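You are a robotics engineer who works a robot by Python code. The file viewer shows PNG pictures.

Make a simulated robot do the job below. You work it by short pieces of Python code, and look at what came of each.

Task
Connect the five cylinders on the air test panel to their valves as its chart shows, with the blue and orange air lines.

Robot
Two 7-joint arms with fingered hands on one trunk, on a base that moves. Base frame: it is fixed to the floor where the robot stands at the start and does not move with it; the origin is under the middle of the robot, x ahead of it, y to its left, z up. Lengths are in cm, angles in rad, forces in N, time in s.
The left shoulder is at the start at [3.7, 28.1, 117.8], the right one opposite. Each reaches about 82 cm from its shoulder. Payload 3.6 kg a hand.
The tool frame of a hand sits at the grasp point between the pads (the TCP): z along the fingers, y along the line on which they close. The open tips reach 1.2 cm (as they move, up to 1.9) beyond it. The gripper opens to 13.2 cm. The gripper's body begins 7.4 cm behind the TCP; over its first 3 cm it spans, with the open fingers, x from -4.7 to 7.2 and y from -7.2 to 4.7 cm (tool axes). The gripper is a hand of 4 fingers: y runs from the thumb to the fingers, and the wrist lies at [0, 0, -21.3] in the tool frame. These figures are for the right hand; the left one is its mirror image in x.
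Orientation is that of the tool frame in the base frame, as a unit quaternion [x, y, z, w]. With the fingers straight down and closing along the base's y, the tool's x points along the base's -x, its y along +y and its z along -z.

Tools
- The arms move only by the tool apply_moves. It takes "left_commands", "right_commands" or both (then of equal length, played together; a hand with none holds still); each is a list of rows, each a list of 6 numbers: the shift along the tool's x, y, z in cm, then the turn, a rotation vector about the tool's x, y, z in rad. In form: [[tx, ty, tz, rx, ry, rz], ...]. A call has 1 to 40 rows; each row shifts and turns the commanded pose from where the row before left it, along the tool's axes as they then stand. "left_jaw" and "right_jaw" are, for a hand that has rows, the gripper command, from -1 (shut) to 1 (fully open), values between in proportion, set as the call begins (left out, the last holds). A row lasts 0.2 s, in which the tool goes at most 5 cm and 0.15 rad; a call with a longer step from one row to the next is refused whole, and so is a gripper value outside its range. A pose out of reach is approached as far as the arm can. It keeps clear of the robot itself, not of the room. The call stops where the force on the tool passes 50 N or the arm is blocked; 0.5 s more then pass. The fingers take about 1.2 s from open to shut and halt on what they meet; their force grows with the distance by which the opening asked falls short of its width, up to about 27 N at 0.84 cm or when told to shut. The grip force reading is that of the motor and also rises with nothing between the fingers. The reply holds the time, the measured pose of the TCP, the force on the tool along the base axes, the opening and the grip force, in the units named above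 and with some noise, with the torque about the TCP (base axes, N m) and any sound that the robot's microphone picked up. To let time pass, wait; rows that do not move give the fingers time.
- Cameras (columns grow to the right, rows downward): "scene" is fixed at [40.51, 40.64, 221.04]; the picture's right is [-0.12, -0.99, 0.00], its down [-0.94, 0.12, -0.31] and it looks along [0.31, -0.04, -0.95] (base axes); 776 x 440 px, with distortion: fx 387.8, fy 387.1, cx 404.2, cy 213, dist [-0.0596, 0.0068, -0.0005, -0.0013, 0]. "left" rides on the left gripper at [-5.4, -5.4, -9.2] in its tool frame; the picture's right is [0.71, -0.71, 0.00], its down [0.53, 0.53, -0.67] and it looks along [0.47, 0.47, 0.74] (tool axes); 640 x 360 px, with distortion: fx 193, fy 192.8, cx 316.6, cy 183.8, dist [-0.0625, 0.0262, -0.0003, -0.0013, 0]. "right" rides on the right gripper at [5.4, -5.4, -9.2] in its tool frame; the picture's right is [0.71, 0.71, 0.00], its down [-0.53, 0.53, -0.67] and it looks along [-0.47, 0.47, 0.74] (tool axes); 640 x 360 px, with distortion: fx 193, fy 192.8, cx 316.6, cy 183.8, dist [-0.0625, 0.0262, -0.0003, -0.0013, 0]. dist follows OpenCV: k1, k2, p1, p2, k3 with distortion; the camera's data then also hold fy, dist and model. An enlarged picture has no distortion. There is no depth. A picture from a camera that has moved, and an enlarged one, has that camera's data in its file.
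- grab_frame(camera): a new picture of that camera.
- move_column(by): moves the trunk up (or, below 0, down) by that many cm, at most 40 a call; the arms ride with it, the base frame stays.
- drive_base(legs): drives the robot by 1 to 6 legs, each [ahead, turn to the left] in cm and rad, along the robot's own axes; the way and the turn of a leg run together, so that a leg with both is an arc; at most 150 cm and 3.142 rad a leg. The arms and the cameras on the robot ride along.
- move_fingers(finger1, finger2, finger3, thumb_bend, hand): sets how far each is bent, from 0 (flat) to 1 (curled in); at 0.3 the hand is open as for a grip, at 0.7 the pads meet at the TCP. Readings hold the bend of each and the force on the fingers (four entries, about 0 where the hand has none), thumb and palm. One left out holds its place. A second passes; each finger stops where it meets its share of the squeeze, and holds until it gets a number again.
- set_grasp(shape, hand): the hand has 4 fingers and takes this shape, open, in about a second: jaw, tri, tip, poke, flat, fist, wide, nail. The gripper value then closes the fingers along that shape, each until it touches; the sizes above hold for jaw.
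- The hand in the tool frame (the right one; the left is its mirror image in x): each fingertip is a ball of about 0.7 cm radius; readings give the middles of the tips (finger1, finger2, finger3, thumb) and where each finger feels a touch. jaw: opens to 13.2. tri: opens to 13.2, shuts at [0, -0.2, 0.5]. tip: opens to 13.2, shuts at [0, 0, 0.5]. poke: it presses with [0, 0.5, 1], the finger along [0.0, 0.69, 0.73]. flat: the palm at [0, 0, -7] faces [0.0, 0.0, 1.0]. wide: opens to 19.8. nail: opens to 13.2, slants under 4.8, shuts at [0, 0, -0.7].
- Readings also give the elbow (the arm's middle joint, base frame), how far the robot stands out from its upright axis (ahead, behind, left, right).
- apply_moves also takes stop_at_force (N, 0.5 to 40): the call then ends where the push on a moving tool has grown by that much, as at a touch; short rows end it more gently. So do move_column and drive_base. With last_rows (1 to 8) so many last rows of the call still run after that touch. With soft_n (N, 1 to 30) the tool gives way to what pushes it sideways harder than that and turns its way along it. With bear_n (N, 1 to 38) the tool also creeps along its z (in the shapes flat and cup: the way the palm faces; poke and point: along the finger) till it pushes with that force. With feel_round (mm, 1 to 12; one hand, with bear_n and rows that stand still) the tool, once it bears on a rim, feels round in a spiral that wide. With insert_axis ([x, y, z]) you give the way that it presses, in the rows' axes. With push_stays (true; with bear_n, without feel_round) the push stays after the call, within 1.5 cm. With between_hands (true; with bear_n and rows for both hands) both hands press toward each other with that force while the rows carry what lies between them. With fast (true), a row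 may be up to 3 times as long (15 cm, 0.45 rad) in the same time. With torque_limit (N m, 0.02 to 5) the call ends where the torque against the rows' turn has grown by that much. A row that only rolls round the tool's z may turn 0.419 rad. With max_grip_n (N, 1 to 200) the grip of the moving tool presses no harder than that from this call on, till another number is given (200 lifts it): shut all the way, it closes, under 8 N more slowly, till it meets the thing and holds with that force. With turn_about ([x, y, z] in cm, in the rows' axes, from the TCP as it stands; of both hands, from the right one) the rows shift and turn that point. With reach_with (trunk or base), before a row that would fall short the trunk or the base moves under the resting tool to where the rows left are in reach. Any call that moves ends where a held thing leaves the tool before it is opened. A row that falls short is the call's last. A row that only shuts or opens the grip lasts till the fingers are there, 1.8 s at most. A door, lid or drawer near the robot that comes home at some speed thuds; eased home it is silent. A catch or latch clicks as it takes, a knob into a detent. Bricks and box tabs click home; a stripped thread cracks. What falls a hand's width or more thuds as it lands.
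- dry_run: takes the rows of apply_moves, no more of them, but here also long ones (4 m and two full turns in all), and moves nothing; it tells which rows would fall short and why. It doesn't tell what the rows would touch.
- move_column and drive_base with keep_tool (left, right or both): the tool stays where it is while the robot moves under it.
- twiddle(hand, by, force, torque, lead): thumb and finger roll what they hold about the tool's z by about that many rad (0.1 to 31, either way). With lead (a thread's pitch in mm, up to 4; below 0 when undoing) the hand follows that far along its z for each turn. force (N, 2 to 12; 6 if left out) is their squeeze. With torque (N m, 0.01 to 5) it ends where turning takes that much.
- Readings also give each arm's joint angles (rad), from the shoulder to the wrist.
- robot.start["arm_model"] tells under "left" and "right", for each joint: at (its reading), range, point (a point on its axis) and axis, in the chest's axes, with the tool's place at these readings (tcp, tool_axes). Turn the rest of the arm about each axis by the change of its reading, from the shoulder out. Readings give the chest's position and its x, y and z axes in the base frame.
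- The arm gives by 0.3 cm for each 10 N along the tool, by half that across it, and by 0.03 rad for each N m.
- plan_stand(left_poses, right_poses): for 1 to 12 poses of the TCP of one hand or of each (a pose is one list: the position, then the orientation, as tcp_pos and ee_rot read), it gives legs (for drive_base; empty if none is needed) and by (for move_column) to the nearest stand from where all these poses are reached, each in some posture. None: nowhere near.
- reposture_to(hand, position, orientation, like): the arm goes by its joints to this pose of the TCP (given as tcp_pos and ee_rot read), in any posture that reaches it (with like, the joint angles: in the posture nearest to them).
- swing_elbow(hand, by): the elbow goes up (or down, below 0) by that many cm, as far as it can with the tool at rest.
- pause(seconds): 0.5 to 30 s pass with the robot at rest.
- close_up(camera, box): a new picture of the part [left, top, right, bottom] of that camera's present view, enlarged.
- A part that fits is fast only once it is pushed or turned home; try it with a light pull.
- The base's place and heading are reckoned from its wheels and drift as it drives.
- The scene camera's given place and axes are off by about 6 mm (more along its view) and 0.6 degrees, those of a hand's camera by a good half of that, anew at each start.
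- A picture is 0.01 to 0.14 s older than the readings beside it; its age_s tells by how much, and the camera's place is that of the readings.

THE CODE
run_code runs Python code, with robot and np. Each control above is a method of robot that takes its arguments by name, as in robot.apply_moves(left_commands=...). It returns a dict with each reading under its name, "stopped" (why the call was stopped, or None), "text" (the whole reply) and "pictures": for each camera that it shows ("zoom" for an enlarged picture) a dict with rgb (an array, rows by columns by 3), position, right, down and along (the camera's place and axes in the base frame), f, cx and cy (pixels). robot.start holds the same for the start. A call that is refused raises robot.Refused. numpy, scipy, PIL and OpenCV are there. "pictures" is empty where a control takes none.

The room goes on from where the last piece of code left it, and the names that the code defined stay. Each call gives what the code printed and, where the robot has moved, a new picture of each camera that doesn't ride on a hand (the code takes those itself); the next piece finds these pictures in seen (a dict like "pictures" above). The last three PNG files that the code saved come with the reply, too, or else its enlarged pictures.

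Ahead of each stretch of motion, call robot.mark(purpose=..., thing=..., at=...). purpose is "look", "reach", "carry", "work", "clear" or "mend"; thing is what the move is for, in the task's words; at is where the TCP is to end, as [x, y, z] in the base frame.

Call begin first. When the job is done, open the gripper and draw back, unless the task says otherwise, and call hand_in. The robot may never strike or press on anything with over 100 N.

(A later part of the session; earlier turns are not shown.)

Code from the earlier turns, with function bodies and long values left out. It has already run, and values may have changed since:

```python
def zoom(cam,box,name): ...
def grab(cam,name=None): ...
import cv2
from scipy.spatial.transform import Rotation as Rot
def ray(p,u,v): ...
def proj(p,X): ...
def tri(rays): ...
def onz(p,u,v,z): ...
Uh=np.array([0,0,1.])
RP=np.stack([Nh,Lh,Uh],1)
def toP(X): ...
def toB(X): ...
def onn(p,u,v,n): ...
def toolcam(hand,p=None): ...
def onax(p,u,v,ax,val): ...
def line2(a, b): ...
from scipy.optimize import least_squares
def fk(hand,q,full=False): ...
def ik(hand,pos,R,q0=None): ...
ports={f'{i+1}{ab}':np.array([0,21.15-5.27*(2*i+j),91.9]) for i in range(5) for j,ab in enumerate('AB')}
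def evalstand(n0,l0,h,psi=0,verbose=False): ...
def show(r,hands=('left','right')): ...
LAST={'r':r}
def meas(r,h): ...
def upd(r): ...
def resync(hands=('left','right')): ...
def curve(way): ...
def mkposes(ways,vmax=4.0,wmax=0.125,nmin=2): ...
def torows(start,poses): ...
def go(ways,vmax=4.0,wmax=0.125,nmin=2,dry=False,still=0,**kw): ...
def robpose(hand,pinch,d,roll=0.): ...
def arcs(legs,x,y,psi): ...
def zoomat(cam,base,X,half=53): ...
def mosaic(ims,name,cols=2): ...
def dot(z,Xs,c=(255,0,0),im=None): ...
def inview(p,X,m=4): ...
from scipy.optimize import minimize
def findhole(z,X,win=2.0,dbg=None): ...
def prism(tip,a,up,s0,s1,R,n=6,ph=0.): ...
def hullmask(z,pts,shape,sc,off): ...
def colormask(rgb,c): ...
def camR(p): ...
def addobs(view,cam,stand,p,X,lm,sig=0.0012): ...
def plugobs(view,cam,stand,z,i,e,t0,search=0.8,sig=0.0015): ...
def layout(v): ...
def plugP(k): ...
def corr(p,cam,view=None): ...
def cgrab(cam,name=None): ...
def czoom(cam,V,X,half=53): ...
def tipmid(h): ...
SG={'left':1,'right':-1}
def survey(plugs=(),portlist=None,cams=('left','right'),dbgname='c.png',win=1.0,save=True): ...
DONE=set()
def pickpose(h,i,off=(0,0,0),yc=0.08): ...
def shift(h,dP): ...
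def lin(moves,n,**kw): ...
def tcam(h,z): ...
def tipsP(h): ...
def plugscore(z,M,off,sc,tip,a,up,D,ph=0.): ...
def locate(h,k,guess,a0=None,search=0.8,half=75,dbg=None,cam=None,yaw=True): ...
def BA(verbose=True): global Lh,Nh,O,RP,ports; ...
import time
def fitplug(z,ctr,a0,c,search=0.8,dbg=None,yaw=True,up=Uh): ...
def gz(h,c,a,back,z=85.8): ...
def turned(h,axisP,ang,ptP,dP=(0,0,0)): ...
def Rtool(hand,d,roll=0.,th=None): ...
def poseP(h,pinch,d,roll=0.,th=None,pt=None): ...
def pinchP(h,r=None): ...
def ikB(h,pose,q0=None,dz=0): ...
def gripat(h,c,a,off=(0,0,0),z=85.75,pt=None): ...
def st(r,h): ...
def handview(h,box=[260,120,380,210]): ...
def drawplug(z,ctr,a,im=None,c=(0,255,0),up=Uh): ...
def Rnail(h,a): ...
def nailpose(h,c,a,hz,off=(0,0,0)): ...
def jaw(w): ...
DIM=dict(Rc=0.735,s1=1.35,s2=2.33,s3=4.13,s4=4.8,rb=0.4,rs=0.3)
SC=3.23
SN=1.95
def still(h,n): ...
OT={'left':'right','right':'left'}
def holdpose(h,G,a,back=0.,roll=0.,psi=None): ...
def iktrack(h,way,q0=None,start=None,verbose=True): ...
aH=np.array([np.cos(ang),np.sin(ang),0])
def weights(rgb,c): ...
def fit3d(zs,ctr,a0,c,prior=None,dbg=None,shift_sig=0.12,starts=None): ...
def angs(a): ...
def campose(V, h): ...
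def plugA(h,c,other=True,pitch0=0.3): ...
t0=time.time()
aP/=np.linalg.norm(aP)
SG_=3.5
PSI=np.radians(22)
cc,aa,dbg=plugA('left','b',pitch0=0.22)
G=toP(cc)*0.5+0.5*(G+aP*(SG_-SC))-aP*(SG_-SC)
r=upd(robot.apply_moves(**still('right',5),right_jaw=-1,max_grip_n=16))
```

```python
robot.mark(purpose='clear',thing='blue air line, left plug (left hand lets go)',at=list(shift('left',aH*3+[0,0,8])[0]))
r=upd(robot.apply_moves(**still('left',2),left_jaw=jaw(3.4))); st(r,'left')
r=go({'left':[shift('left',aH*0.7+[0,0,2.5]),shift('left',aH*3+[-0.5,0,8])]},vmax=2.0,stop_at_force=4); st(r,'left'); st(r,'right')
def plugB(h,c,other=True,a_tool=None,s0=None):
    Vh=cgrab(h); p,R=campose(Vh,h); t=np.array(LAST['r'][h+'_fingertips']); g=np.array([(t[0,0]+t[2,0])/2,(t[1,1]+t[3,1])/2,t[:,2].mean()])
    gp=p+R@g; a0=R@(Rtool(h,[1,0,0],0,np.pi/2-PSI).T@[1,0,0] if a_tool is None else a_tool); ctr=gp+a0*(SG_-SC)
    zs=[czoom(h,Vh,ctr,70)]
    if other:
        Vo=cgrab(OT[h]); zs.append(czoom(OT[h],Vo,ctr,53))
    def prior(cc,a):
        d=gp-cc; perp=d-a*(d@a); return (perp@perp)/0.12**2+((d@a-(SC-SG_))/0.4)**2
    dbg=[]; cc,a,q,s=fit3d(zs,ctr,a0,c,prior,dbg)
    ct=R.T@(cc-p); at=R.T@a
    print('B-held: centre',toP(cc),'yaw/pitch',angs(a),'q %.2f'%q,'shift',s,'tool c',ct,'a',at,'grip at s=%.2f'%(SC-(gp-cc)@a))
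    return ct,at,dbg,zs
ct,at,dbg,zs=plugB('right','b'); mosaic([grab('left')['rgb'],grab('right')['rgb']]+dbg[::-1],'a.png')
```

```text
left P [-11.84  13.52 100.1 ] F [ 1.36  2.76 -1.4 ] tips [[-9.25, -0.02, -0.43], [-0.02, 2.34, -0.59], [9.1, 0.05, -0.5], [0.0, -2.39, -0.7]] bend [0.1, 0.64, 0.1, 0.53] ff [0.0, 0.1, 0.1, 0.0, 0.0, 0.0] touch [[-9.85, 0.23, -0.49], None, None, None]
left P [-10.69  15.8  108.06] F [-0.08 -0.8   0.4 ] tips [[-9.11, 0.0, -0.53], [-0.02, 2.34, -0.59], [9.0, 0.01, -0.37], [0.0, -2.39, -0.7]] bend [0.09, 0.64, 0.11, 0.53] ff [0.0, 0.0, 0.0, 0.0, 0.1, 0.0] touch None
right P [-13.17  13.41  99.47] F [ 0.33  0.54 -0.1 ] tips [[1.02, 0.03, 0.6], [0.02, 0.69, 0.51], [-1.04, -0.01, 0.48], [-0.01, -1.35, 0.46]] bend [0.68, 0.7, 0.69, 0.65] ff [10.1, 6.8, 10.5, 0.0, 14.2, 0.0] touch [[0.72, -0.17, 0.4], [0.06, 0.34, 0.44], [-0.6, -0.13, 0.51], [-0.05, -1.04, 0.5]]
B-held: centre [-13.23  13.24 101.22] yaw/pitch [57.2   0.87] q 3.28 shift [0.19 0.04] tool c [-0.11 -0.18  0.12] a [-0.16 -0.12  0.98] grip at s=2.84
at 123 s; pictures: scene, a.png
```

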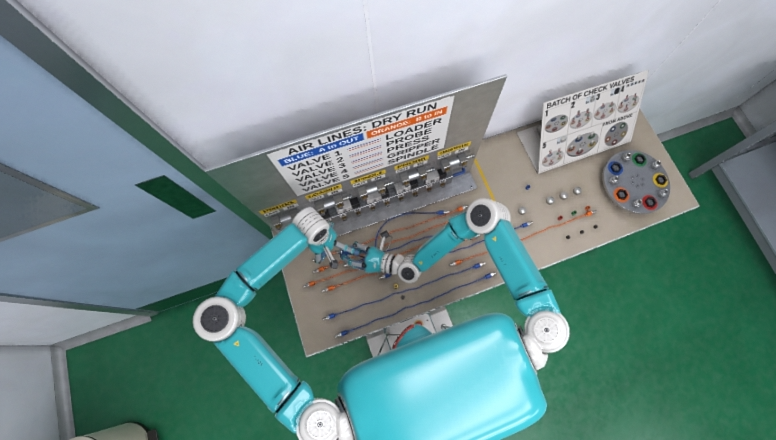

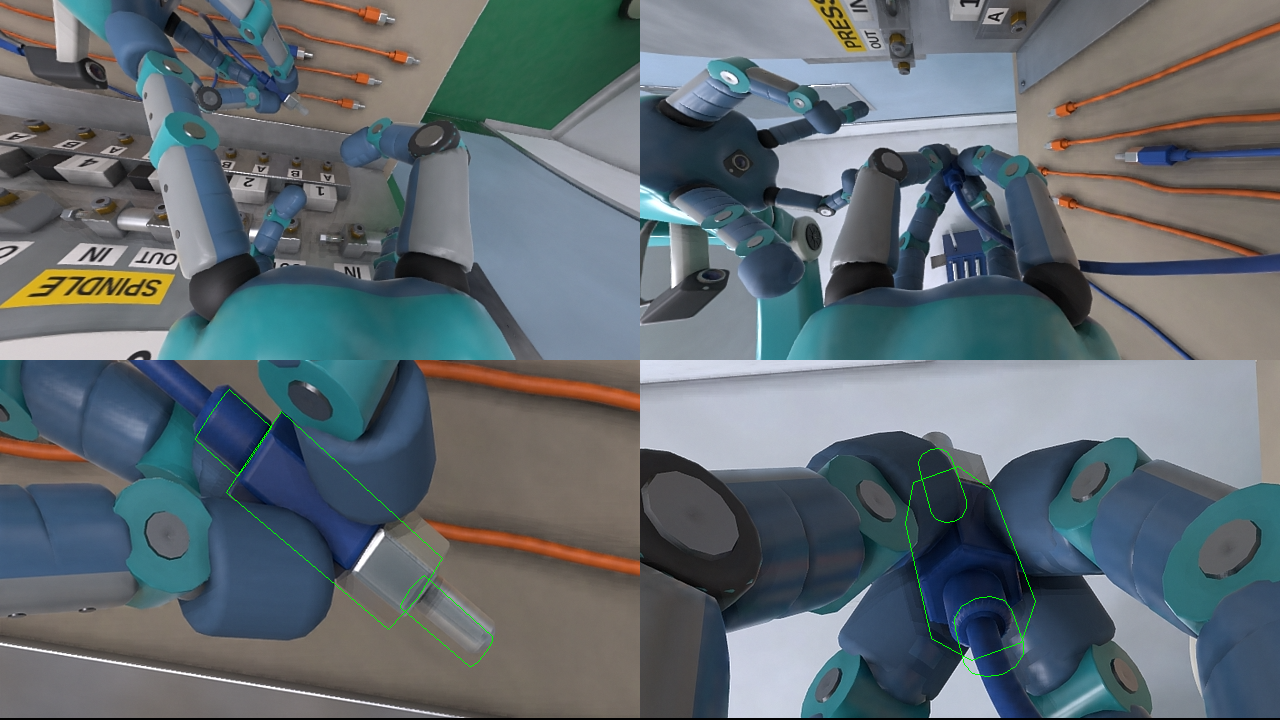

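```python
def plugpts(h,zs,tips,boots):
    """tips/boots: pixel in each zoom; first zoom is of hand h. Solve with a small shift of the other camera."""
    p,R=campose(zs[0],h)
    def f(v):
        tip=v[:3]; a=v[3:6]/np.linalg.norm(v[3:6]); out=[(np.linalg.norm(v[3:6])-1)*10]
        for k,z in enumerate(zs):
            s=v[6:9] if k else 0
            for X,uv in ((tip,tips[k]),(tip-a*DIM['s4'],boots[k])):
                if uv is None: continue
                o,d=ray(z,*uv); out+=list(np.cross(X+s-o,d)/0.04)
        return np.r_[out,v[6:9]/0.15]
    s=least_squares(f,np.r_[p+R[:,2]*4,R[:,2],0,0,0]); v=s.x; a=v[3:6]/np.linalg.norm(v[3:6])
    tt=R.T@(v[:3]-p); at=R.T@a
    print('tip',toP(v[:3]),'yaw/pitch',angs(a),'tool tip',tt,'a',at,'shift',v[6:9],'res',np.abs(s.fun[:-3]).max().round(1)); return tt,at
tt,at=plugpts('right',zs,[(297,86),(482,281)],[(342,257),(212,54)])
p,R=campose(zs[0],'right')
mosaic([drawplug(z,p+R@(tt-at*SC),R@at) for z in zs],'a.png')
Vs=survey([],cams=('left','right'))
```

```text
tip [-11.17  16.26 101.17] yaw/pitch [58.61 -1.  ] tool tip [-0.55 -0.6   3.73] a [-0.15 -0.08  0.99] shift [-0.34 -0.17 -0.14] res 0.8
left 1A [-0.    0.17 -0.43] 0.74
left 1B [ 0.    0.13 -0.43] 0.72
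left 2A [-0.    0.03 -0.45] 0.66
left 2B [ 0.    0.01 -0.45] 0.69
left PRESS_IN [ 0.    0.17 -0.23] 0.63
left SPINDLE_OUT [-0.   -0.05 -0.23] 0.92
left SPINDLE_IN [-0.   -0.11 -0.23] 0.76
right 1A [-0.   -0.59  0.21] 0.59
at 123 s; pictures: a.png, c.png
```

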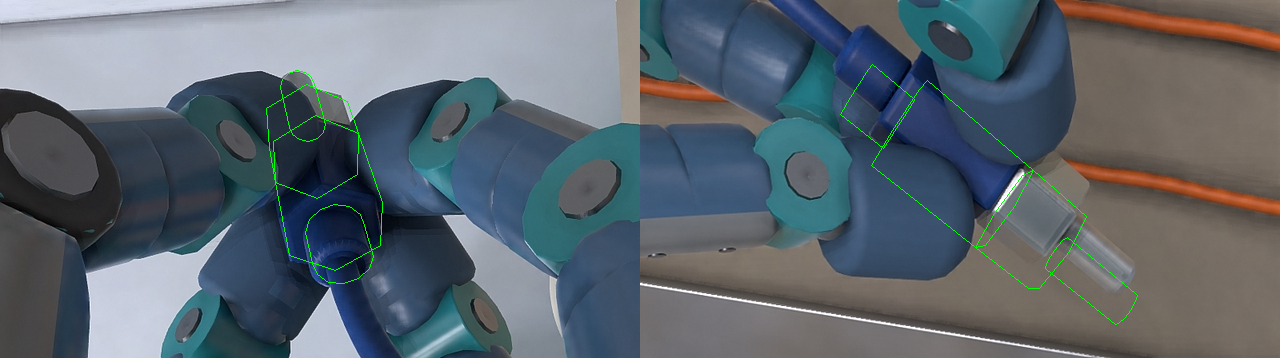

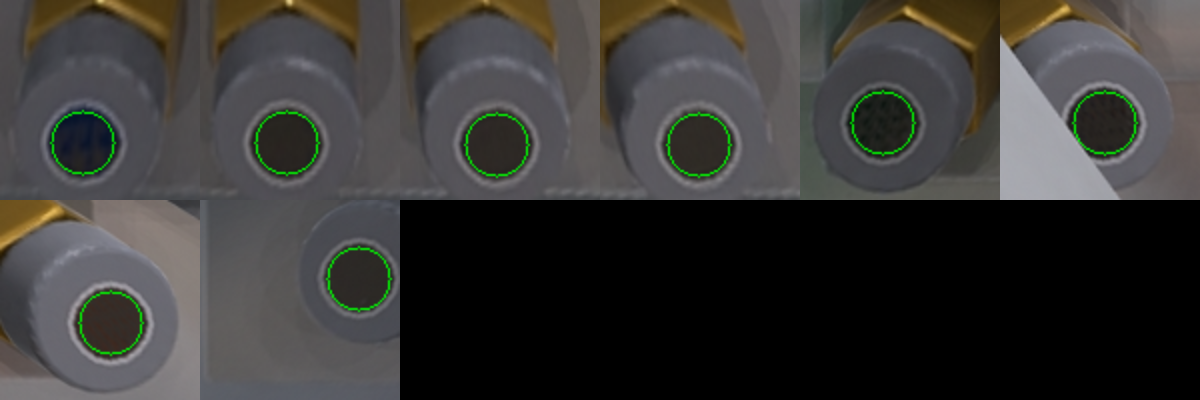

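```python
BA()
def recorr(z,cam,view=None):
    q=dict(z); q['position']=z['raw'][0]; q['right'],q['down'],q['along']=z['raw'][1].T; return corr(q,cam,view)
zs2=[recorr(zs[0],'right','V3right'),recorr(zs[1],'left','V3left')]
tt,at=plugpts('right',zs2,[(297,86),(482,281)],[(342,257),(212,54)])
print(ports['2A'],ports['PROBE_OUT'])
```

```text
lay [  5.261  92.065  14.24    6.018   1.795 104.598  -0.003] +- [0.015 0.073 0.04  0.04  0.038 0.085 0.05 ]
zp [85.64] +- [0.063]
('st', 0) [83.934 45.69   0.23 ] +- [0.181 0.191 0.003]
('st', 1) [83.433 44.918  0.226] +- [0.084 0.088 0.003]
('cam', 'scene') [ 0.218  0.044  0.122 -0.001  0.    -0.006] +- [0.322 0.353 0.319 0.003 0.002 0.003]
('cam', 'left') [-0.219  0.25   0.087 -0.006  0.001  0.002] +- [0.108 0.101 0.112 0.003 0.003 0.002]
('cam', 'right') [-0.092 -0.016 -0.065  0.002  0.002 -0.001] +- [0.108 0.096 0.098 0.002 0.003 0.002]
V1left 6 rms 0.016 max 0.028 1A [-0.04  0.07 -0.04]
V1right 8 rms 0.011 max 0.017 (1, 'R') [-0.02  0.    0.04]
S 40 rms 0.019 max 0.042 5A [0. 0. 0.]
R0 12 rms 0.027 max 0.053 (10, 'R') [-0.02  0.01  0.  ]
L0 3 rms 0.021 max 0.029 (9, 'L') [ 0.03 -0.   -0.  ]
V2left 5 rms 0.006 max 0.011 1B [ 0.02 -0.09  0.02]
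V2right 4 rms 0.007 max 0.010 (3, 'R') [-0.03 -0.01 -0.04]
V3left 7 rms 0.014 max 0.026 2B [0.12 0.   0.05]
V3right 1 rms 0.006 max 0.006 1A [-0.04  0.02  0.02]
tip [-11.42  16.2  101.2 ] yaw/pitch [58.91 -0.99] tool tip [-0.58 -0.59  3.59] a [-0.16 -0.07  0.99] shift [ 0.02 -0.1  -0.05] res 0.8
[ 0.   10.52 92.06] [ -0.   -12.45 104.6 ]
at 123 s; pictures: none, as the robot has not moved
```

```python
HELD={'right':(tt,at)}
def tippose(h,tip,d=(1,0,0),roll=0.):
    tt,at=HELD[h]; d=np.array(d,float); d/=np.linalg.norm(d)
    R0=Rtool(h,d,roll,np.pi/2); Q=Rot.align_vectors([[0,0,1.]],[at])[0].as_matrix(); R=RP@R0@Q
    return (toB(tip)-R@tt,R)
def tipnow(h,r=None):
    p,R=meas(r or LAST['r'],h); return toP(p+R@HELD[h][0]),angs(R@HELD[h][1])
P=ports['2A']
way=[tippose('right',P+[-6.5,2.5,4.5],(0.9,0.43,0)),tippose('right',P+[-3.5,0,0.5]),tippose('right',P+[-1.8,0,0])]
iktrack('right',way); go({'right':way},dry=True)
robot.mark(purpose='carry',thing='blue air line to port A of valve 2',at=list(tippose('right',P+[1.35,0,0])[0]))
r=go({'right':way},vmax=2.5,wmax=0.1); st(r,'right'); print(tipnow('right'))
def portview(h,k,half=45):
    out=[];zs=[]
    for cam in (h,OT[h]):
        V=cgrab(cam); X=toB(ports[k]-[1,0,0])
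        if not inview(V,X,0): print(cam,'does not see the port'); continue
        z=czoom(cam,V,X,half); zs.append(z); im=z['rgb'].copy()
        an=np.linspace(0,2*np.pi,30); ring=np.array([toB(ports[k]+[0,np.cos(t)*0.31,np.sin(t)*0.31]) for t in an]); cv2.polylines(im,[proj(z,ring).astype(np.int32)],True,(255,0,0),1)
        p,R=meas(LAST['r'],h); tt,at=HELD[h]; drawplug(z,p+R@(tt-at*SC),R@at,im); out.append(im)
    return zs,out
zs,out=portview('right','2A'); mosaic([grab('right')['rgb'],grab('left')['rgb']]+out,'a.png')
```

```text
right err 0.00 min|q6| 1.00 [ 1.28  0.08 -1.87  1.5  -0.28 -1.39 -0.27] elbow [-25.6  -20.45 115.28]
right err 0.01 min|q6| 1.45 [ 1.12 -0.23 -1.78  0.94 -0.17 -1.53 -0.29] elbow [-31.46 -12.79 110.42]
right err 0.01 min|q6| 1.45 [ 1.12 -0.26 -1.78  0.83 -0.17 -1.45 -0.28] elbow [-31.95 -12.13 110.33]
11 rows; right hand would fall short: row 9, 10, 11 (row 9: the arm would meet the robot's body; short by 0.3 cm and 0.035 rad; the last pose is in reach with the trunk moved by -10.0 cm; with reach_with the robot looks for a place from which the rows are in reach)
right fingertips at the last pose, as now bent (base frame): [[76.0, 53.5, 90.9], [75.8, 54.7, 91.1], [76.0, 55.0, 92.3], [76.3, 53.3, 92.6]]
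!! right stopped None err 3.127344580880412 0.11077685823356433
right P [-8.02 10.9  91.6 ] F [-0.13  0.34  0.6 ] tips [[1.02, 0.03, 0.6], [0.02, 0.69, 0.51], [-1.04, -0.01, 0.48], [-0.01, -1.35, 0.46]] bend [0.68, 0.7, 0.69, 0.65] ff [9.7, 6.8, 10.6, 0.1, 14.1, 0.0] touch [[0.69, -0.18, 0.33], [-0.01, 0.33, 0.36], [-0.65, -0.16, 0.51], [-0.04, -1.12, 0.51]]
(array([-4.65, 11.08, 93.31]), array([ 6.34, -0.33]))
at 126 s; pictures: scene, a.png
```

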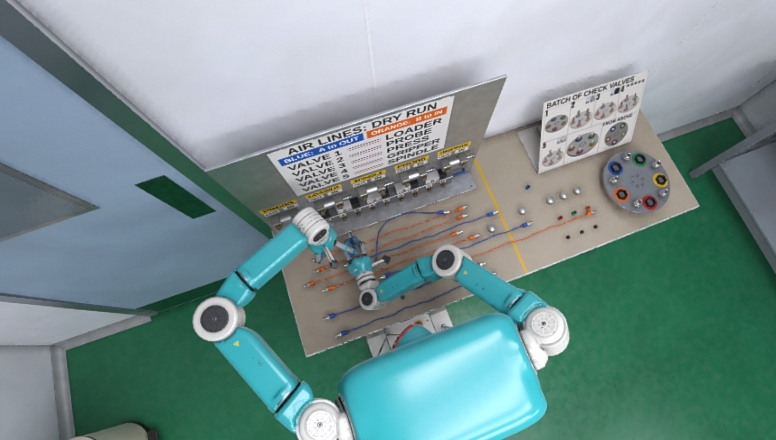

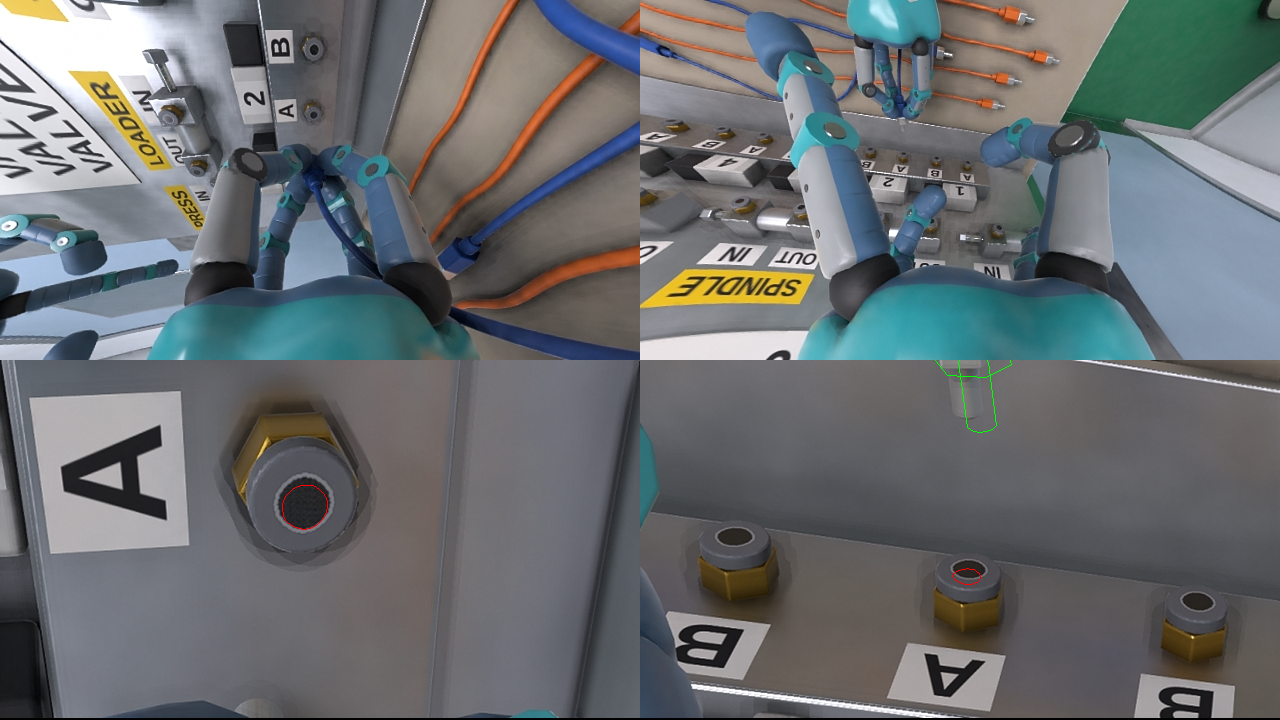

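```python
r=upd(robot.move_column(by=-10,keep_tool='both')); resync(); print(r['stopped'],r['chest position'],r['right_joint angles'],toP(r['right_elbow']),r['left_joint angles'],toP(r['left_elbow'])); print(tipnow('right'))
def check(ways,**kw):
    out,rows=mkposes(ways,**kw); t=robot.dry_run(**{h+'_commands':rows[h][:40] for h in rows})['text'].split('\n')[0]; return t
print(check({'right':[tippose('right',P+[-1.8,0,0]),tippose('right',P+[1.6,0,0])]}))
```

```text
None [27.27, 32.9, 115.98] [1.353, -0.007, -1.665, 1.468, -0.075, -1.7, -0.428] [-25.56 -17.02 106.9 ] [1.74, 0.895, -1.3, 1.627, 1.854, -1.651, 0.494] [-26.21  41.42 127.46]
(array([-4.63, 11.09, 93.34]), array([ 6.19, -0.27]))
every row is in reach
at 128 s; pictures: scene
```

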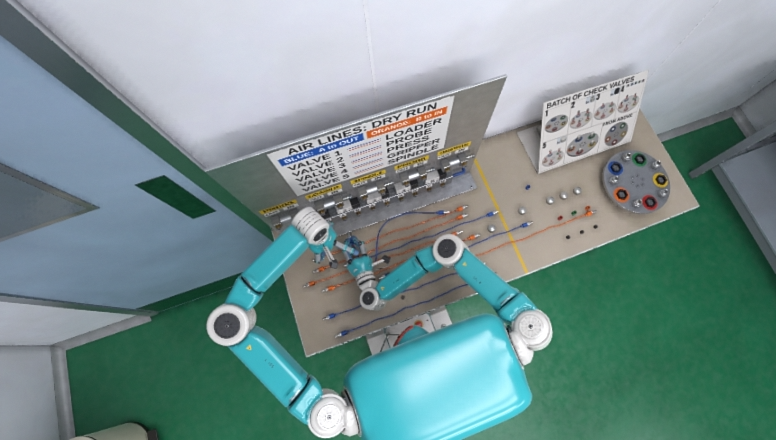

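```python
r=go({'right':[tippose('right',P+[-2.6,0,0.15]),tippose('right',P+[-1.0,0,0])]},vmax=1.2,wmax=0.06,stop_at_force=4); st(r,'right'); print(tipnow('right'))
zs,out=portview('right','2A',30); mosaic([z['rgb'] for z in zs]+out,'a.png')
```

```text
right P [-4.27 10.72 90.29] F [-0.32  0.38 -0.1 ] tips [[1.02, 0.03, 0.6], [0.01, 0.7, 0.53], [-1.04, -0.01, 0.48], [-0.01, -1.35, 0.46]] bend [0.68, 0.7, 0.69, 0.65] ff [9.5, 6.3, 10.5, 0.1, 14.1, 0.0] touch [[0.66, -0.2, 0.46], [-0.02, 0.33, 0.37], [-0.6, -0.04, 0.5], [0.02, -1.06, 0.5]]
(array([-0.91, 10.53, 92.01]), array([0.13, 0.03]))
at 130 s; pictures: scene, a.png
```

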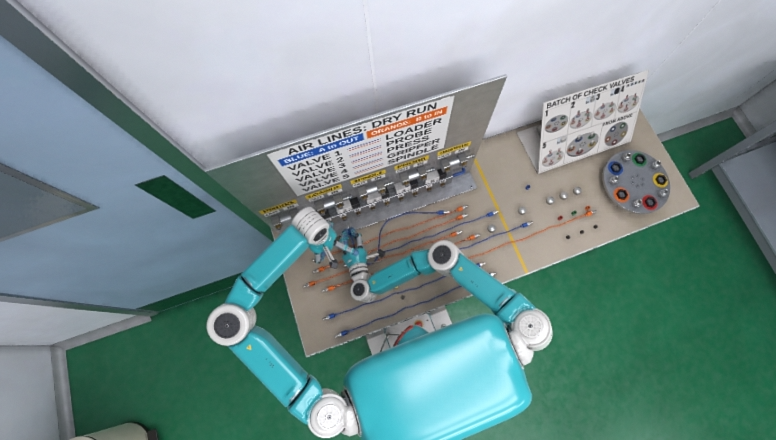

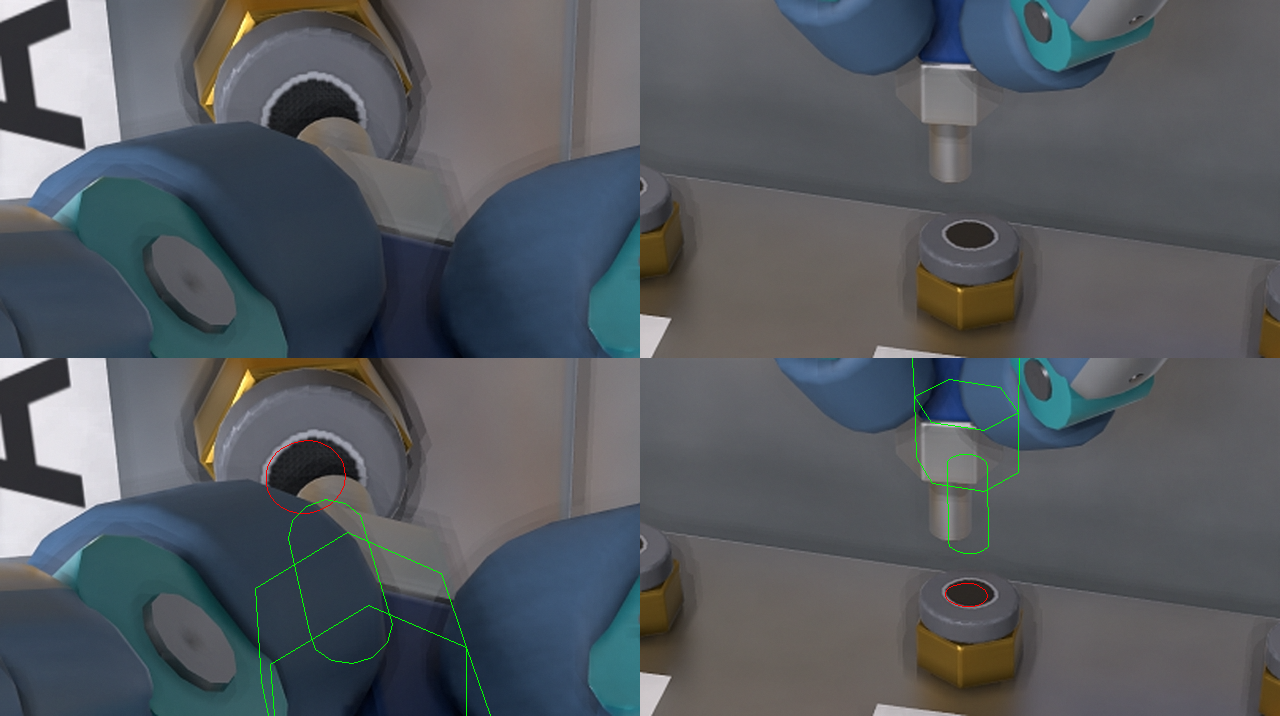

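```python
def reltip(k,zs,holes,tips):
    X=toB(ports[k]); rs=[]
    for z,hh,tp in zip(zs,holes,tips):
        o,d=ray(z,*hh); o2=X-d*((X-o)@d); rs.append((o2,ray(z,*tp)[1]))
    T,e=tri(rs); rel=toP(T)-ports[k]; print('tip - mouth',rel,'res',np.round(e,2)); return rel
rel=reltip('2A',zs,[(314,110),(329,235)],[(337,147),(310,173)])
```

```text
tip - mouth [-1.07 -0.25 -0.04] res [0.03 0.03]
at 130 s; pictures: none, as the robot has not moved
```

```python
robot.mark(purpose='work',thing='blue air line into port A of valve 2',at=list(shift('right',(2.4,0.25,0.04))[0]))
n0=tipnow('right')[0][0]-rel[0]
r=go({'right':[shift('right',(0.6,0.25,0.04)),shift('right',(2.6,0.25,0.04))]},vmax=0.25,stop_at_force=6); st(r,'right'); print('depth',tipnow('right')[0][0]-n0, r['text'][-400:])
zs,out=portview('right','2A',30); mosaic([z['rgb'] for z in zs],'a.png')
```

```text
!! right stopped stopped in row 12 (right hand): the force on the tool changed by as much as was asked; the commanded pose now lies on the row's line, as far along as the tool got err 0.8113081842151391 0.006136374659309271
right P [-2.57 10.91 90.42] F [-1.06  1.17  0.7 ] tips [[0.94, 0.01, 0.36], [-0.05, 0.76, 0.42], [-1.02, -0.01, 0.37], [0.09, -1.36, 0.48]] bend [0.69, 0.71, 0.69, 0.64] ff [13.8, 10.7, 15.7, 0.0, 20.2, 0.0] touch [[0.6, -0.19, 0.42], [0.04, 0.27, 0.41], [-0.61, -0.19, 0.53], [0.03, -1.14, 0.51]]
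depth 0.639111083976947 (down, up): [-43.7, 23.8]
robot x, y, heading: [27.05, 32.49, 0.231]
stands out: [56.7, 26.0, 47.0, 35.8]
chest position: [27.25, 32.91, 115.97]
chest axes: [[0.9729, 0.2296, -0.0253], [-0.2297, 0.9733, -0.0002], [0.0246, 0.006, 0.9997]]
stopped in row 12 (right hand): the force on the tool changed by as much as was asked; the commanded pose now lies on the row's line, as far along as the tool got
at 133 s; pictures: scene, a.png
```

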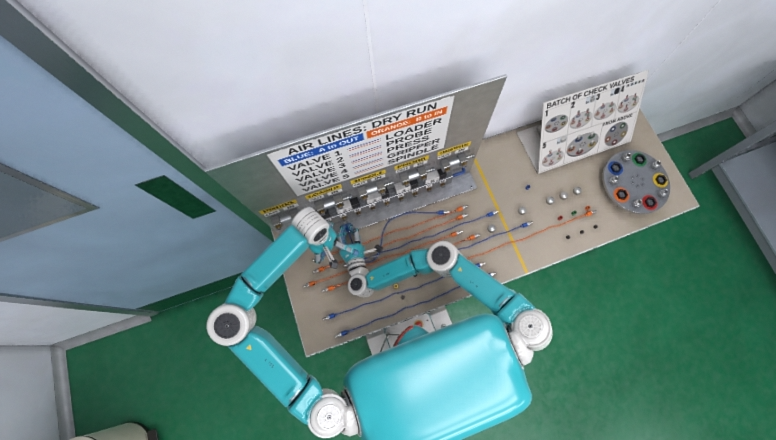

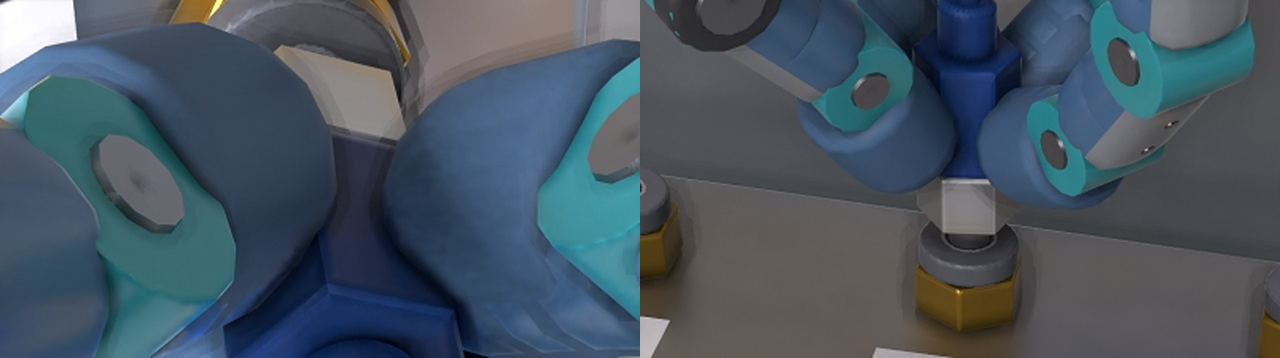

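```python
def extra(r): return [l for l in r['text'].split('\n') if not l.startswith(('left_','right_','clock','trunk travel','robot x','stands out','chest ','left joints','right joints'))]
r=lin({'right':(1.8,0,0)},12,stop_at_force=22); st(r,'right'); print('depth',tipnow('right')[0][0]-n0, extra(r))
zs,out=portview('right','2A',30); mosaic([z['rgb'] for z in zs],'a.png')
```

```text
right P [-1.74 10.97 90.3 ] F [-20.39  -2.08  -0.4 ] tips [[0.94, 0.01, 0.36], [0.06, 0.63, 0.41], [-0.91, -0.07, 0.4], [0.09, -1.36, 0.48]] bend [0.69, 0.71, 0.7, 0.64] ff [15.4, 13.9, 17.1, 0.0, 23.2, 0.1] touch [[0.69, -0.2, 0.34], [-0.02, 0.19, 0.37], [-0.51, -0.03, 0.46], [-0.01, -1.04, 0.38]]
depth 1.4656464960165505 ['heard: snap']
at 136 s; pictures: scene, a.png
```

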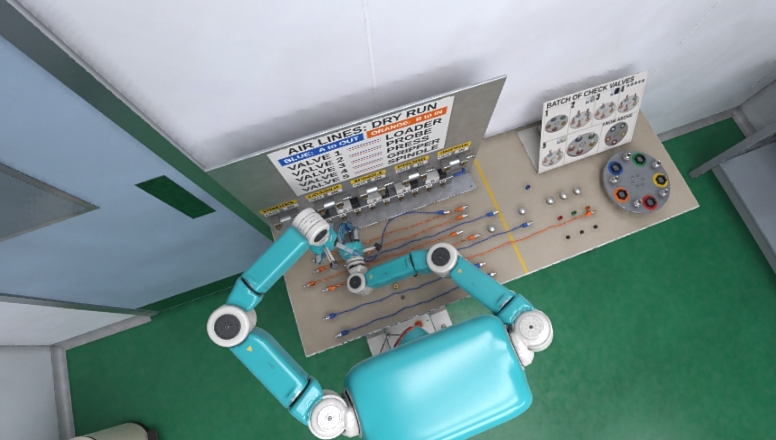

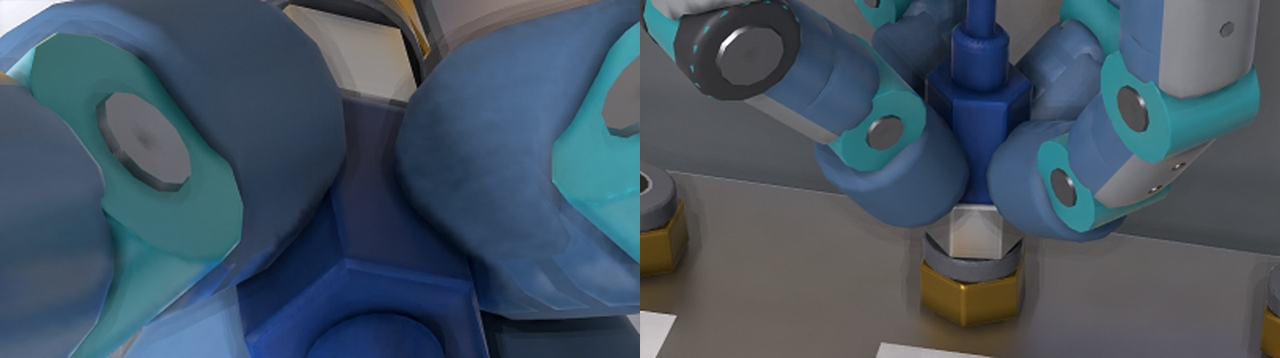

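```python
robot.mark(purpose='work',thing='blue air line in port A of valve 2, light pull',at=list(shift('right',(-1.3,0,0))[0]))
r=lin({'right':(-1.2,0,0)},5); st(r,'right'); print('depth',tipnow('right')[0][0]-n0, extra(r))
zs,out=portview('right','2A',30); mosaic([z['rgb'] for z in zs],'a.png')
```

```text
right P [-1.89 10.93 90.3 ] F [-1.04  2.19 -0.2 ] tips [[0.89, -0.03, 0.38], [0.02, 0.61, 0.26], [-0.91, -0.07, 0.4], [-0.02, -1.54, 0.43]] bend [0.69, 0.71, 0.69, 0.64] ff [14.1, 14.9, 18.3, 0.1, 18.6, 0.0] touch [[0.61, -0.22, 0.34], [-0.04, 0.19, 0.35], [-0.62, -0.11, 0.57], [-0.02, -1.09, 0.46]]
depth 1.311662655445915 []
at 137 s; pictures: scene, a.png
```

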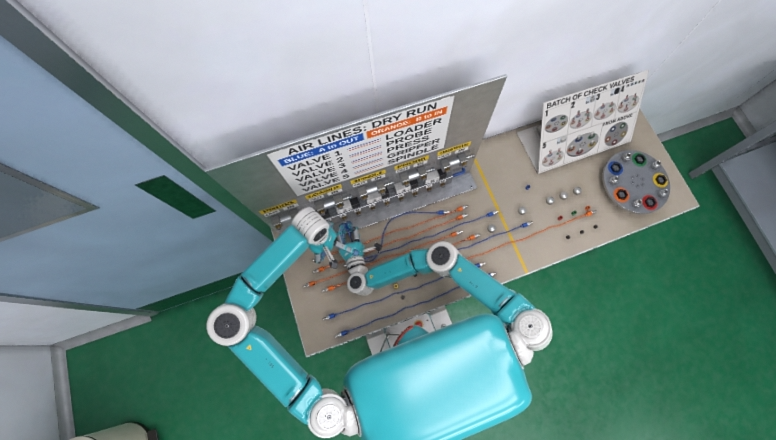

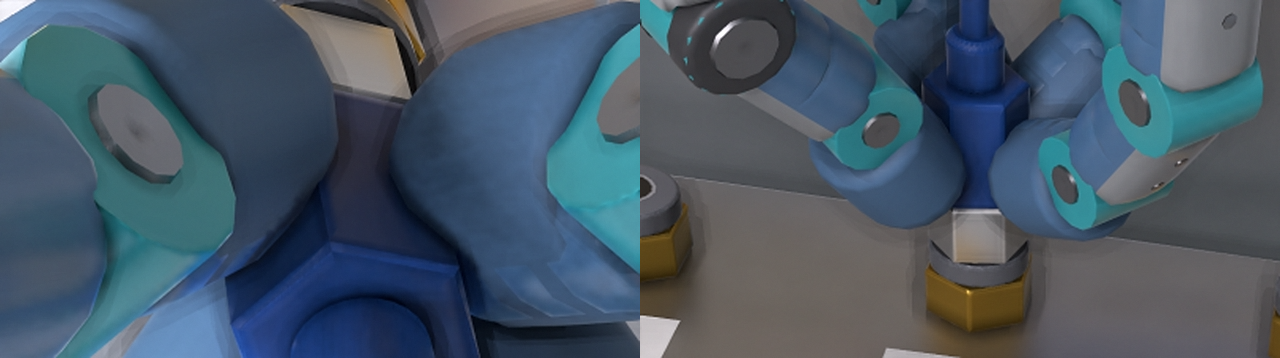

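```python
r=lin({'right':(-0.5,0,0)},3); st(r,'right'); print('depth',tipnow('right')[0][0]-n0, extra(r))
zs,out=portview('right','2A',30); mosaic([z['rgb'] for z in zs],'a.png')
```

```text
right P [-1.93 10.86 90.36] F [7.28 3.56 0.3 ] tips [[0.89, -0.03, 0.38], [0.02, 0.61, 0.26], [-0.91, -0.07, 0.4], [-0.02, -1.54, 0.43]] bend [0.69, 0.71, 0.69, 0.64] ff [13.1, 14.1, 18.0, 0.1, 16.0, 0.1] touch [[0.56, -0.21, 0.39], [0.04, 0.19, 0.29], [-0.55, -0.2, 0.71], [0.0, -1.04, 0.38]]
depth 1.2742091906148407 []
at 138 s; pictures: scene, a.png
```

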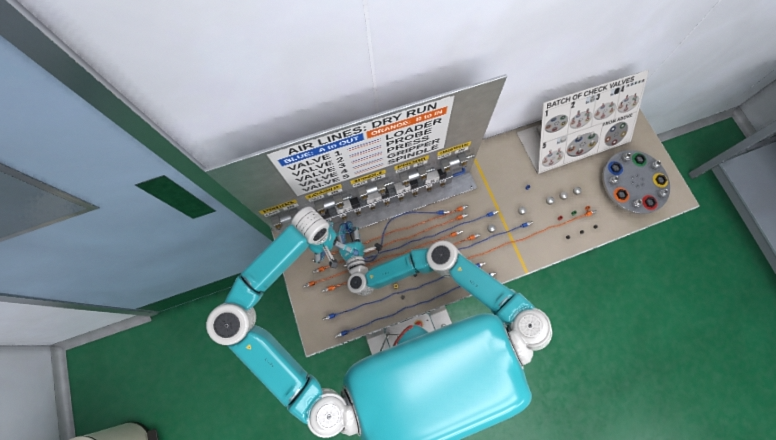

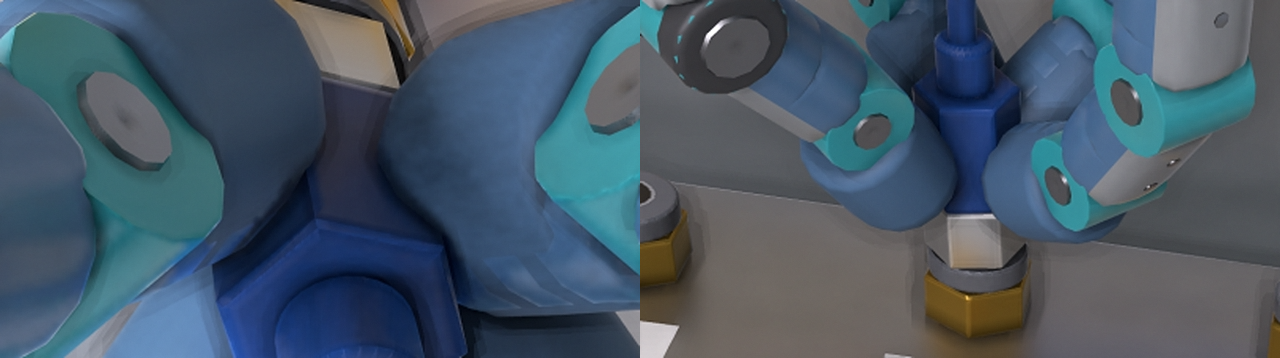

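```python
robot.mark(purpose='clear',thing='blue air line in port A of valve 2',at=list(shift('right',(-7,-1,6))[0]))
r=lin({'right':(0.3,0,0)},3,right_jaw=jaw(3.8)); st(r,'right'); DONE.add('2A')
def sceneplug(c,guess,a0,search=1.6):
    V=cgrab('scene'); X=toB(guess); z=czoom('scene',V,X,64); dbg=[]
    cc,a,q=fitplug(z,X,RP@np.array(a0,float),c,search=search,dbg=dbg); print('scene fit',toP(cc),a@RP,round(q,2))
    return toP(cc),a@RP,[z['rgb'],dbg[0]]
cR,aR,ims=sceneplug('b',np.array([-6.9,-22.7,85.64]),[-0.2,-0.98,0]); mosaic(ims,'a.png')
```

```text
right P [-2.16 10.81 90.35] F [ 0.51 -0.01  0.7 ] tips [[2.47, 0.05, 0.48], [-0.02, 2.38, 0.51], [-2.53, -0.01, 0.51], [-0.02, -2.59, 0.56]] bend [0.59, 0.6, 0.59, 0.58] ff [0.0, 0.0, 0.0, 0.0, 0.1, 0.0] touch None
scene fit [ -6.9  -23.21  85.64] [-0.31 -0.95  0.  ] 0.88
at 139 s; pictures: scene, a.png
```

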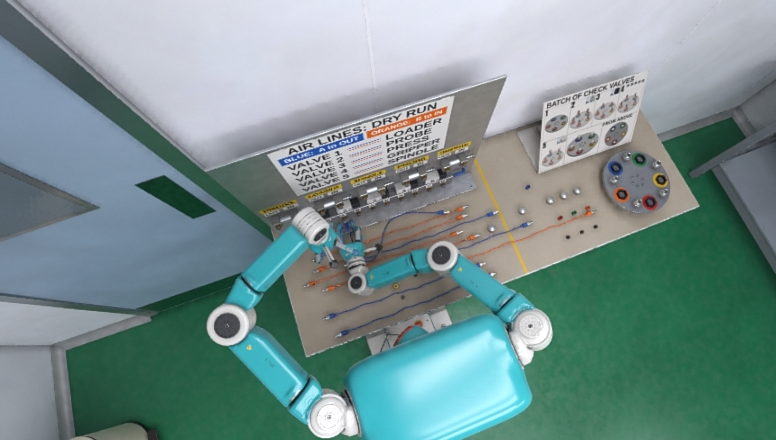

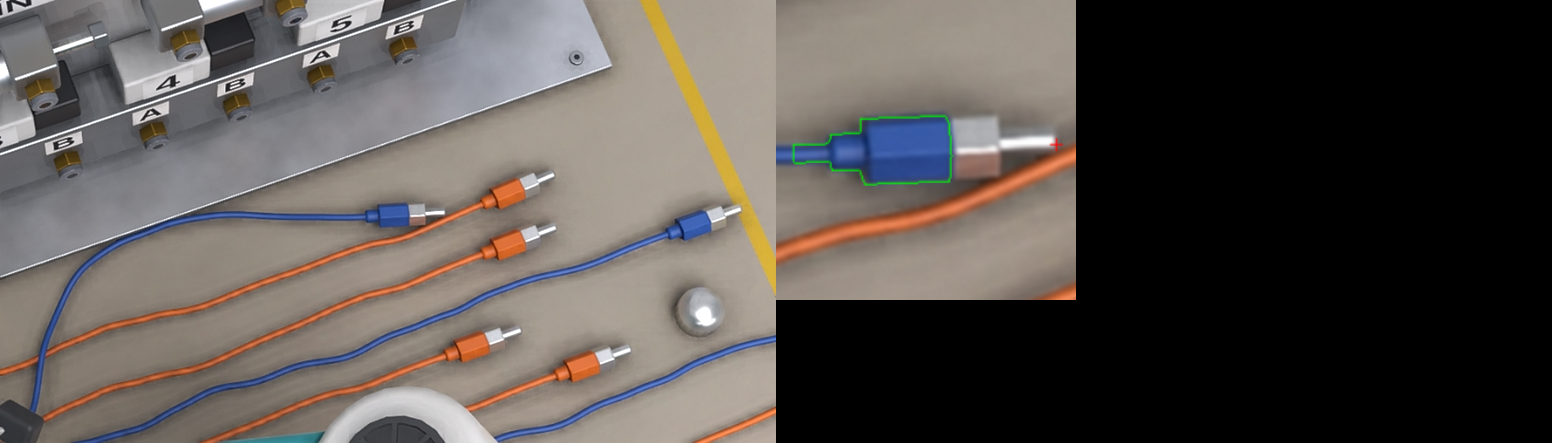

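```python
def hospot(A,l=None,n=-12.0,z=101.,ang=55):
    s=SG[A]; a=np.array([np.cos(np.radians(ang)),s*np.sin(np.radians(ang)),0]); HA=np.array([n,15*s if l is None else l,z])
    ap=np.array([a[0],a[1],np.tan(np.radians(11))]); ap/=np.linalg.norm(ap)
    return (toB(HA),RP@Rnail(A,a)),HA+[0,0,0.7]-ap*(SG_-SN),ap
poseA,G,aP=hospot('right')
wr=[shift('right',(-2.6,0,1.2)),shift('right',(-7,-2.5,6.5)),(toB([-12,-9,99]),RP@Rtool('right',[1,-0.35,0],0,np.radians(35))),nailpose('right',cR,aR,9,(-4,0,0))]
wl=[shift('left',(-0.5,0.3,0.5)),shift('left',(-2,1,1.5)),(toB([-14,13,106]),RP@Rtool('left',[1,0.0,0],0,np.radians(35))),holdpose('left',G,aP,13)]
iktrack('right',wr); iktrack('left',wl); print(check({'right':wr,'left':wl}))
```

```text
right err 0.00 min|q6| 1.65 [ 1.34 -0.07 -1.62  1.26 -0.07 -1.65 -0.44] elbow [-26.4  -15.16 106.41]
right err 0.00 min|q6| 1.74 [ 1.39  0.04 -1.56  1.62 -0.03 -1.89 -0.5 ] elbow [-24.52 -17.9  108.83]
right err 0.00 min|q6| 1.92 [ 1.27  0.52 -1.05  2.02  0.8  -2.01 -0.55] elbow [-23.44 -33.29 110.43]
right err 0.00 min|q6| 1.92 [ 0.93  0.82 -0.64  1.78  1.24 -1.92  1.24] elbow [-29.96 -44.64 106.23]
left err 0.00 min|q6| 1.65 [ 1.74  0.91 -1.3   1.65  1.86 -1.65  0.5 ] elbow [-26.69  41.95 127.41]
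left err 0.00 min|q6| 1.67 [ 1.75  0.95 -1.28  1.71  1.89 -1.67  0.53] elbow [-27.47  43.03 128.01]
left err 0.00 min|q6| 1.46 [ 1.78  0.91 -1.41  2.23  1.21 -1.46 -0.61] elbow [-26.73  41.58 128.05]
left err 0.00 min|q6| 0.96 [ 1.38  0.76 -1.58  2.4  -0.23 -0.96 -0.66] elbow [-24.95  41.33 115.06]
every row is in reach
at 139 s; pictures: scene
```

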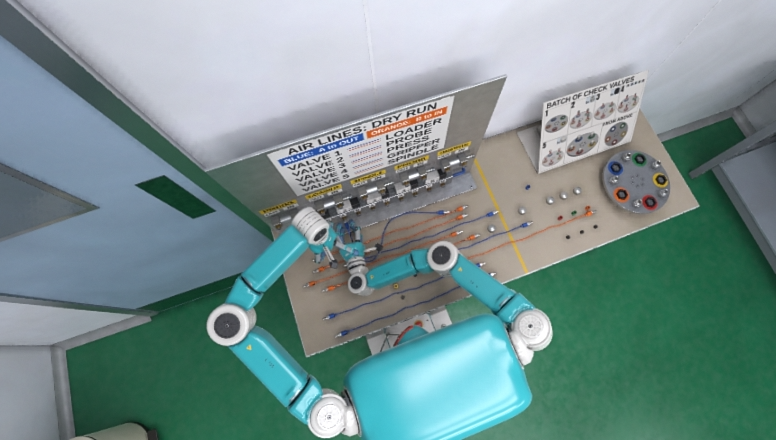

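```python
robot.mark(purpose='reach',thing='blue air line, right plug',at=list(nailpose('right',cR,aR,0.4)[0]))
r=go({'right':wr,'left':wl}); 
r=upd(robot.set_grasp(shape='nail',hand='right')); r=upd(robot.set_grasp(shape='jaw',hand='left'))
print(r['right_joint angles'],r['left_joint angles'],extra(r))
r=go({'right':[nailpose('right',cR,aR,6,(-3,0,0)),nailpose('right',cR,aR,3.5,(-0.8,0,0))]},vmax=1.0,right_jaw=jaw(2.3)); st(r,'right')
dbg=[]; c2,a2,qq=locate('right',1,cR,a0=aR,dbg=dbg,search=0.4); print(c2,a2,qq)
V=cgrab('right'); mosaic([V['rgb'],drawplug(czoom('right',V,toB(c2),75),toB(c2),RP@a2)],'a.png'); zoom('scene',[330,190,470,280],'b.png');
```

```text
[1.265, 1.052, -1.171, 1.799, 1.531, -1.534, 1.319] [1.342, 0.763, -1.543, 2.407, -0.206, -0.956, -0.716] []
right P [ -6.83 -23.82  88.02] F [ 1.37 -0.73 -0.2 ] tips [[9.47, -0.07, -0.89], [-0.01, 1.85, -0.76], [-9.62, 0.07, -1.06], [-0.03, -2.17, -0.54]] bend [0.05, 0.69, 0.06, 0.55] ff [0.0, 0.1, 0.0, 0.1, 0.0, 0.1] touch None
[ -6.72 -23.19  85.64] [-0.35 -0.94  0.  ] 0.93
at 152 s; pictures: scene, a.png, b.png
```

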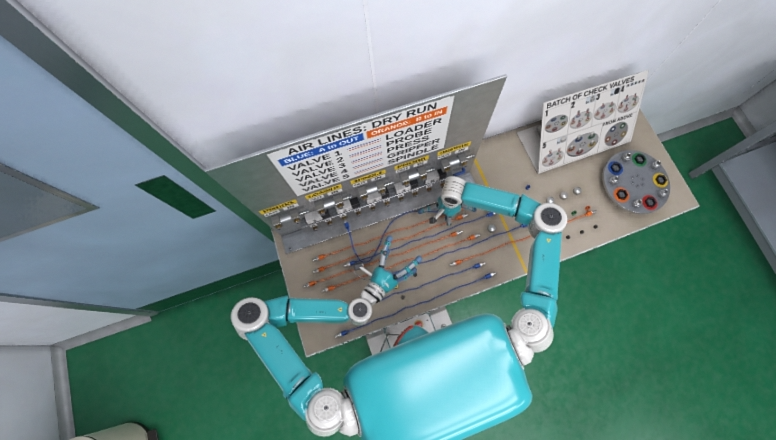

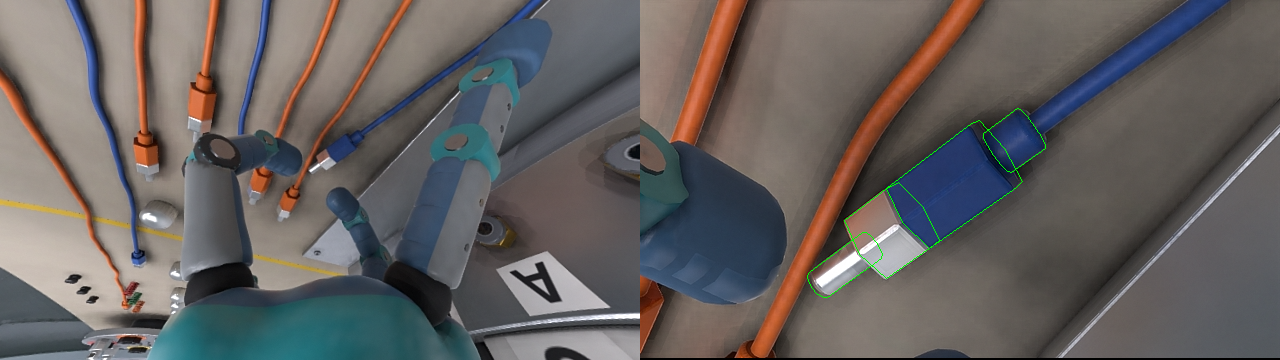

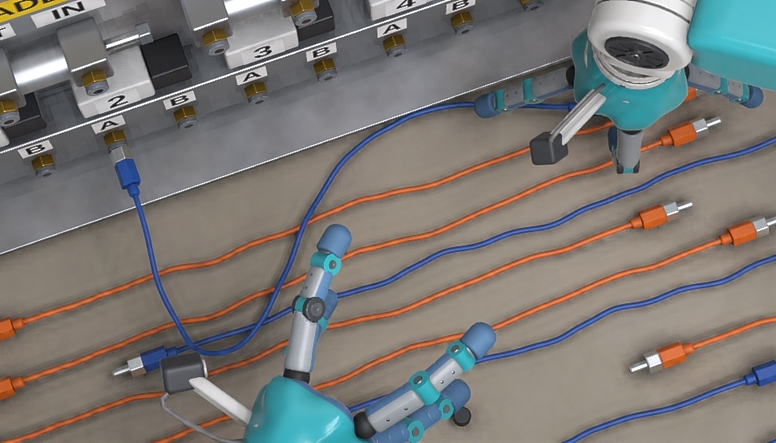

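```python
z=czoom('right',V,toB(c2),75)
print('tube',[toP(onz(z,*q,85.18))[:2] for q in ((175,240),(200,185),(240,115),(300,45))],'nut',c2+a2*(SC-SN))
a3=np.array([-0.22,-0.975,0]); nut=c2+a2*(SC-SN); c3=nut-a3*(SC-SN); side=np.array([0.975,-0.22,0])
r=go({'right':[nailpose('right',c3,a3,1.8),nailpose('right',c3,a3,0.55),nailpose('right',c3,a3,0.5,side*1.75),nailpose('right',c3,a3,0.5,side*1.1)]},vmax=0.6,wmax=0.06,stop_at_force=5); st(r,'right')
dbg=[]; c2,a2,qq=locate('right',1,c3+side*1.0,a0=a3,dbg=dbg,search=0.8); print(c2,a2,qq,'nut',c2+a2*(SC-SN),'tcp',toP(r['right_tcp_pos']))
V=cgrab('right'); mosaic([V['rgb'],drawplug(czoom('right',V,toB(c2),75),toB(c2),RP@a2)],'a.png')
```

```text
tube [array([ -8.2 , -25.62]), array([ -8.32, -24.35]), array([ -8.34, -22.84]), array([ -8.08, -21.37])] nut [ -7.16 -24.39  85.64]
right P [ -4.87 -24.03  84.94] F [-0.82 -0.02  0.1 ] tips [[9.36, -0.03, -0.75], [-0.01, 1.85, -0.76], [-9.62, 0.07, -1.06], [0.01, -1.75, -0.7]] bend [0.07, 0.69, 0.05, 0.56] ff [0.0, 0.1, 0.1, 0.1, 0.0, 0.0] touch None
[ -5.88 -23.7   85.64] [-0.27 -0.96  0.  ] 0.93 nut [ -6.23 -24.94  85.64] tcp [ -6.07 -24.78  85.49]
at 155 s; pictures: scene, a.png
```

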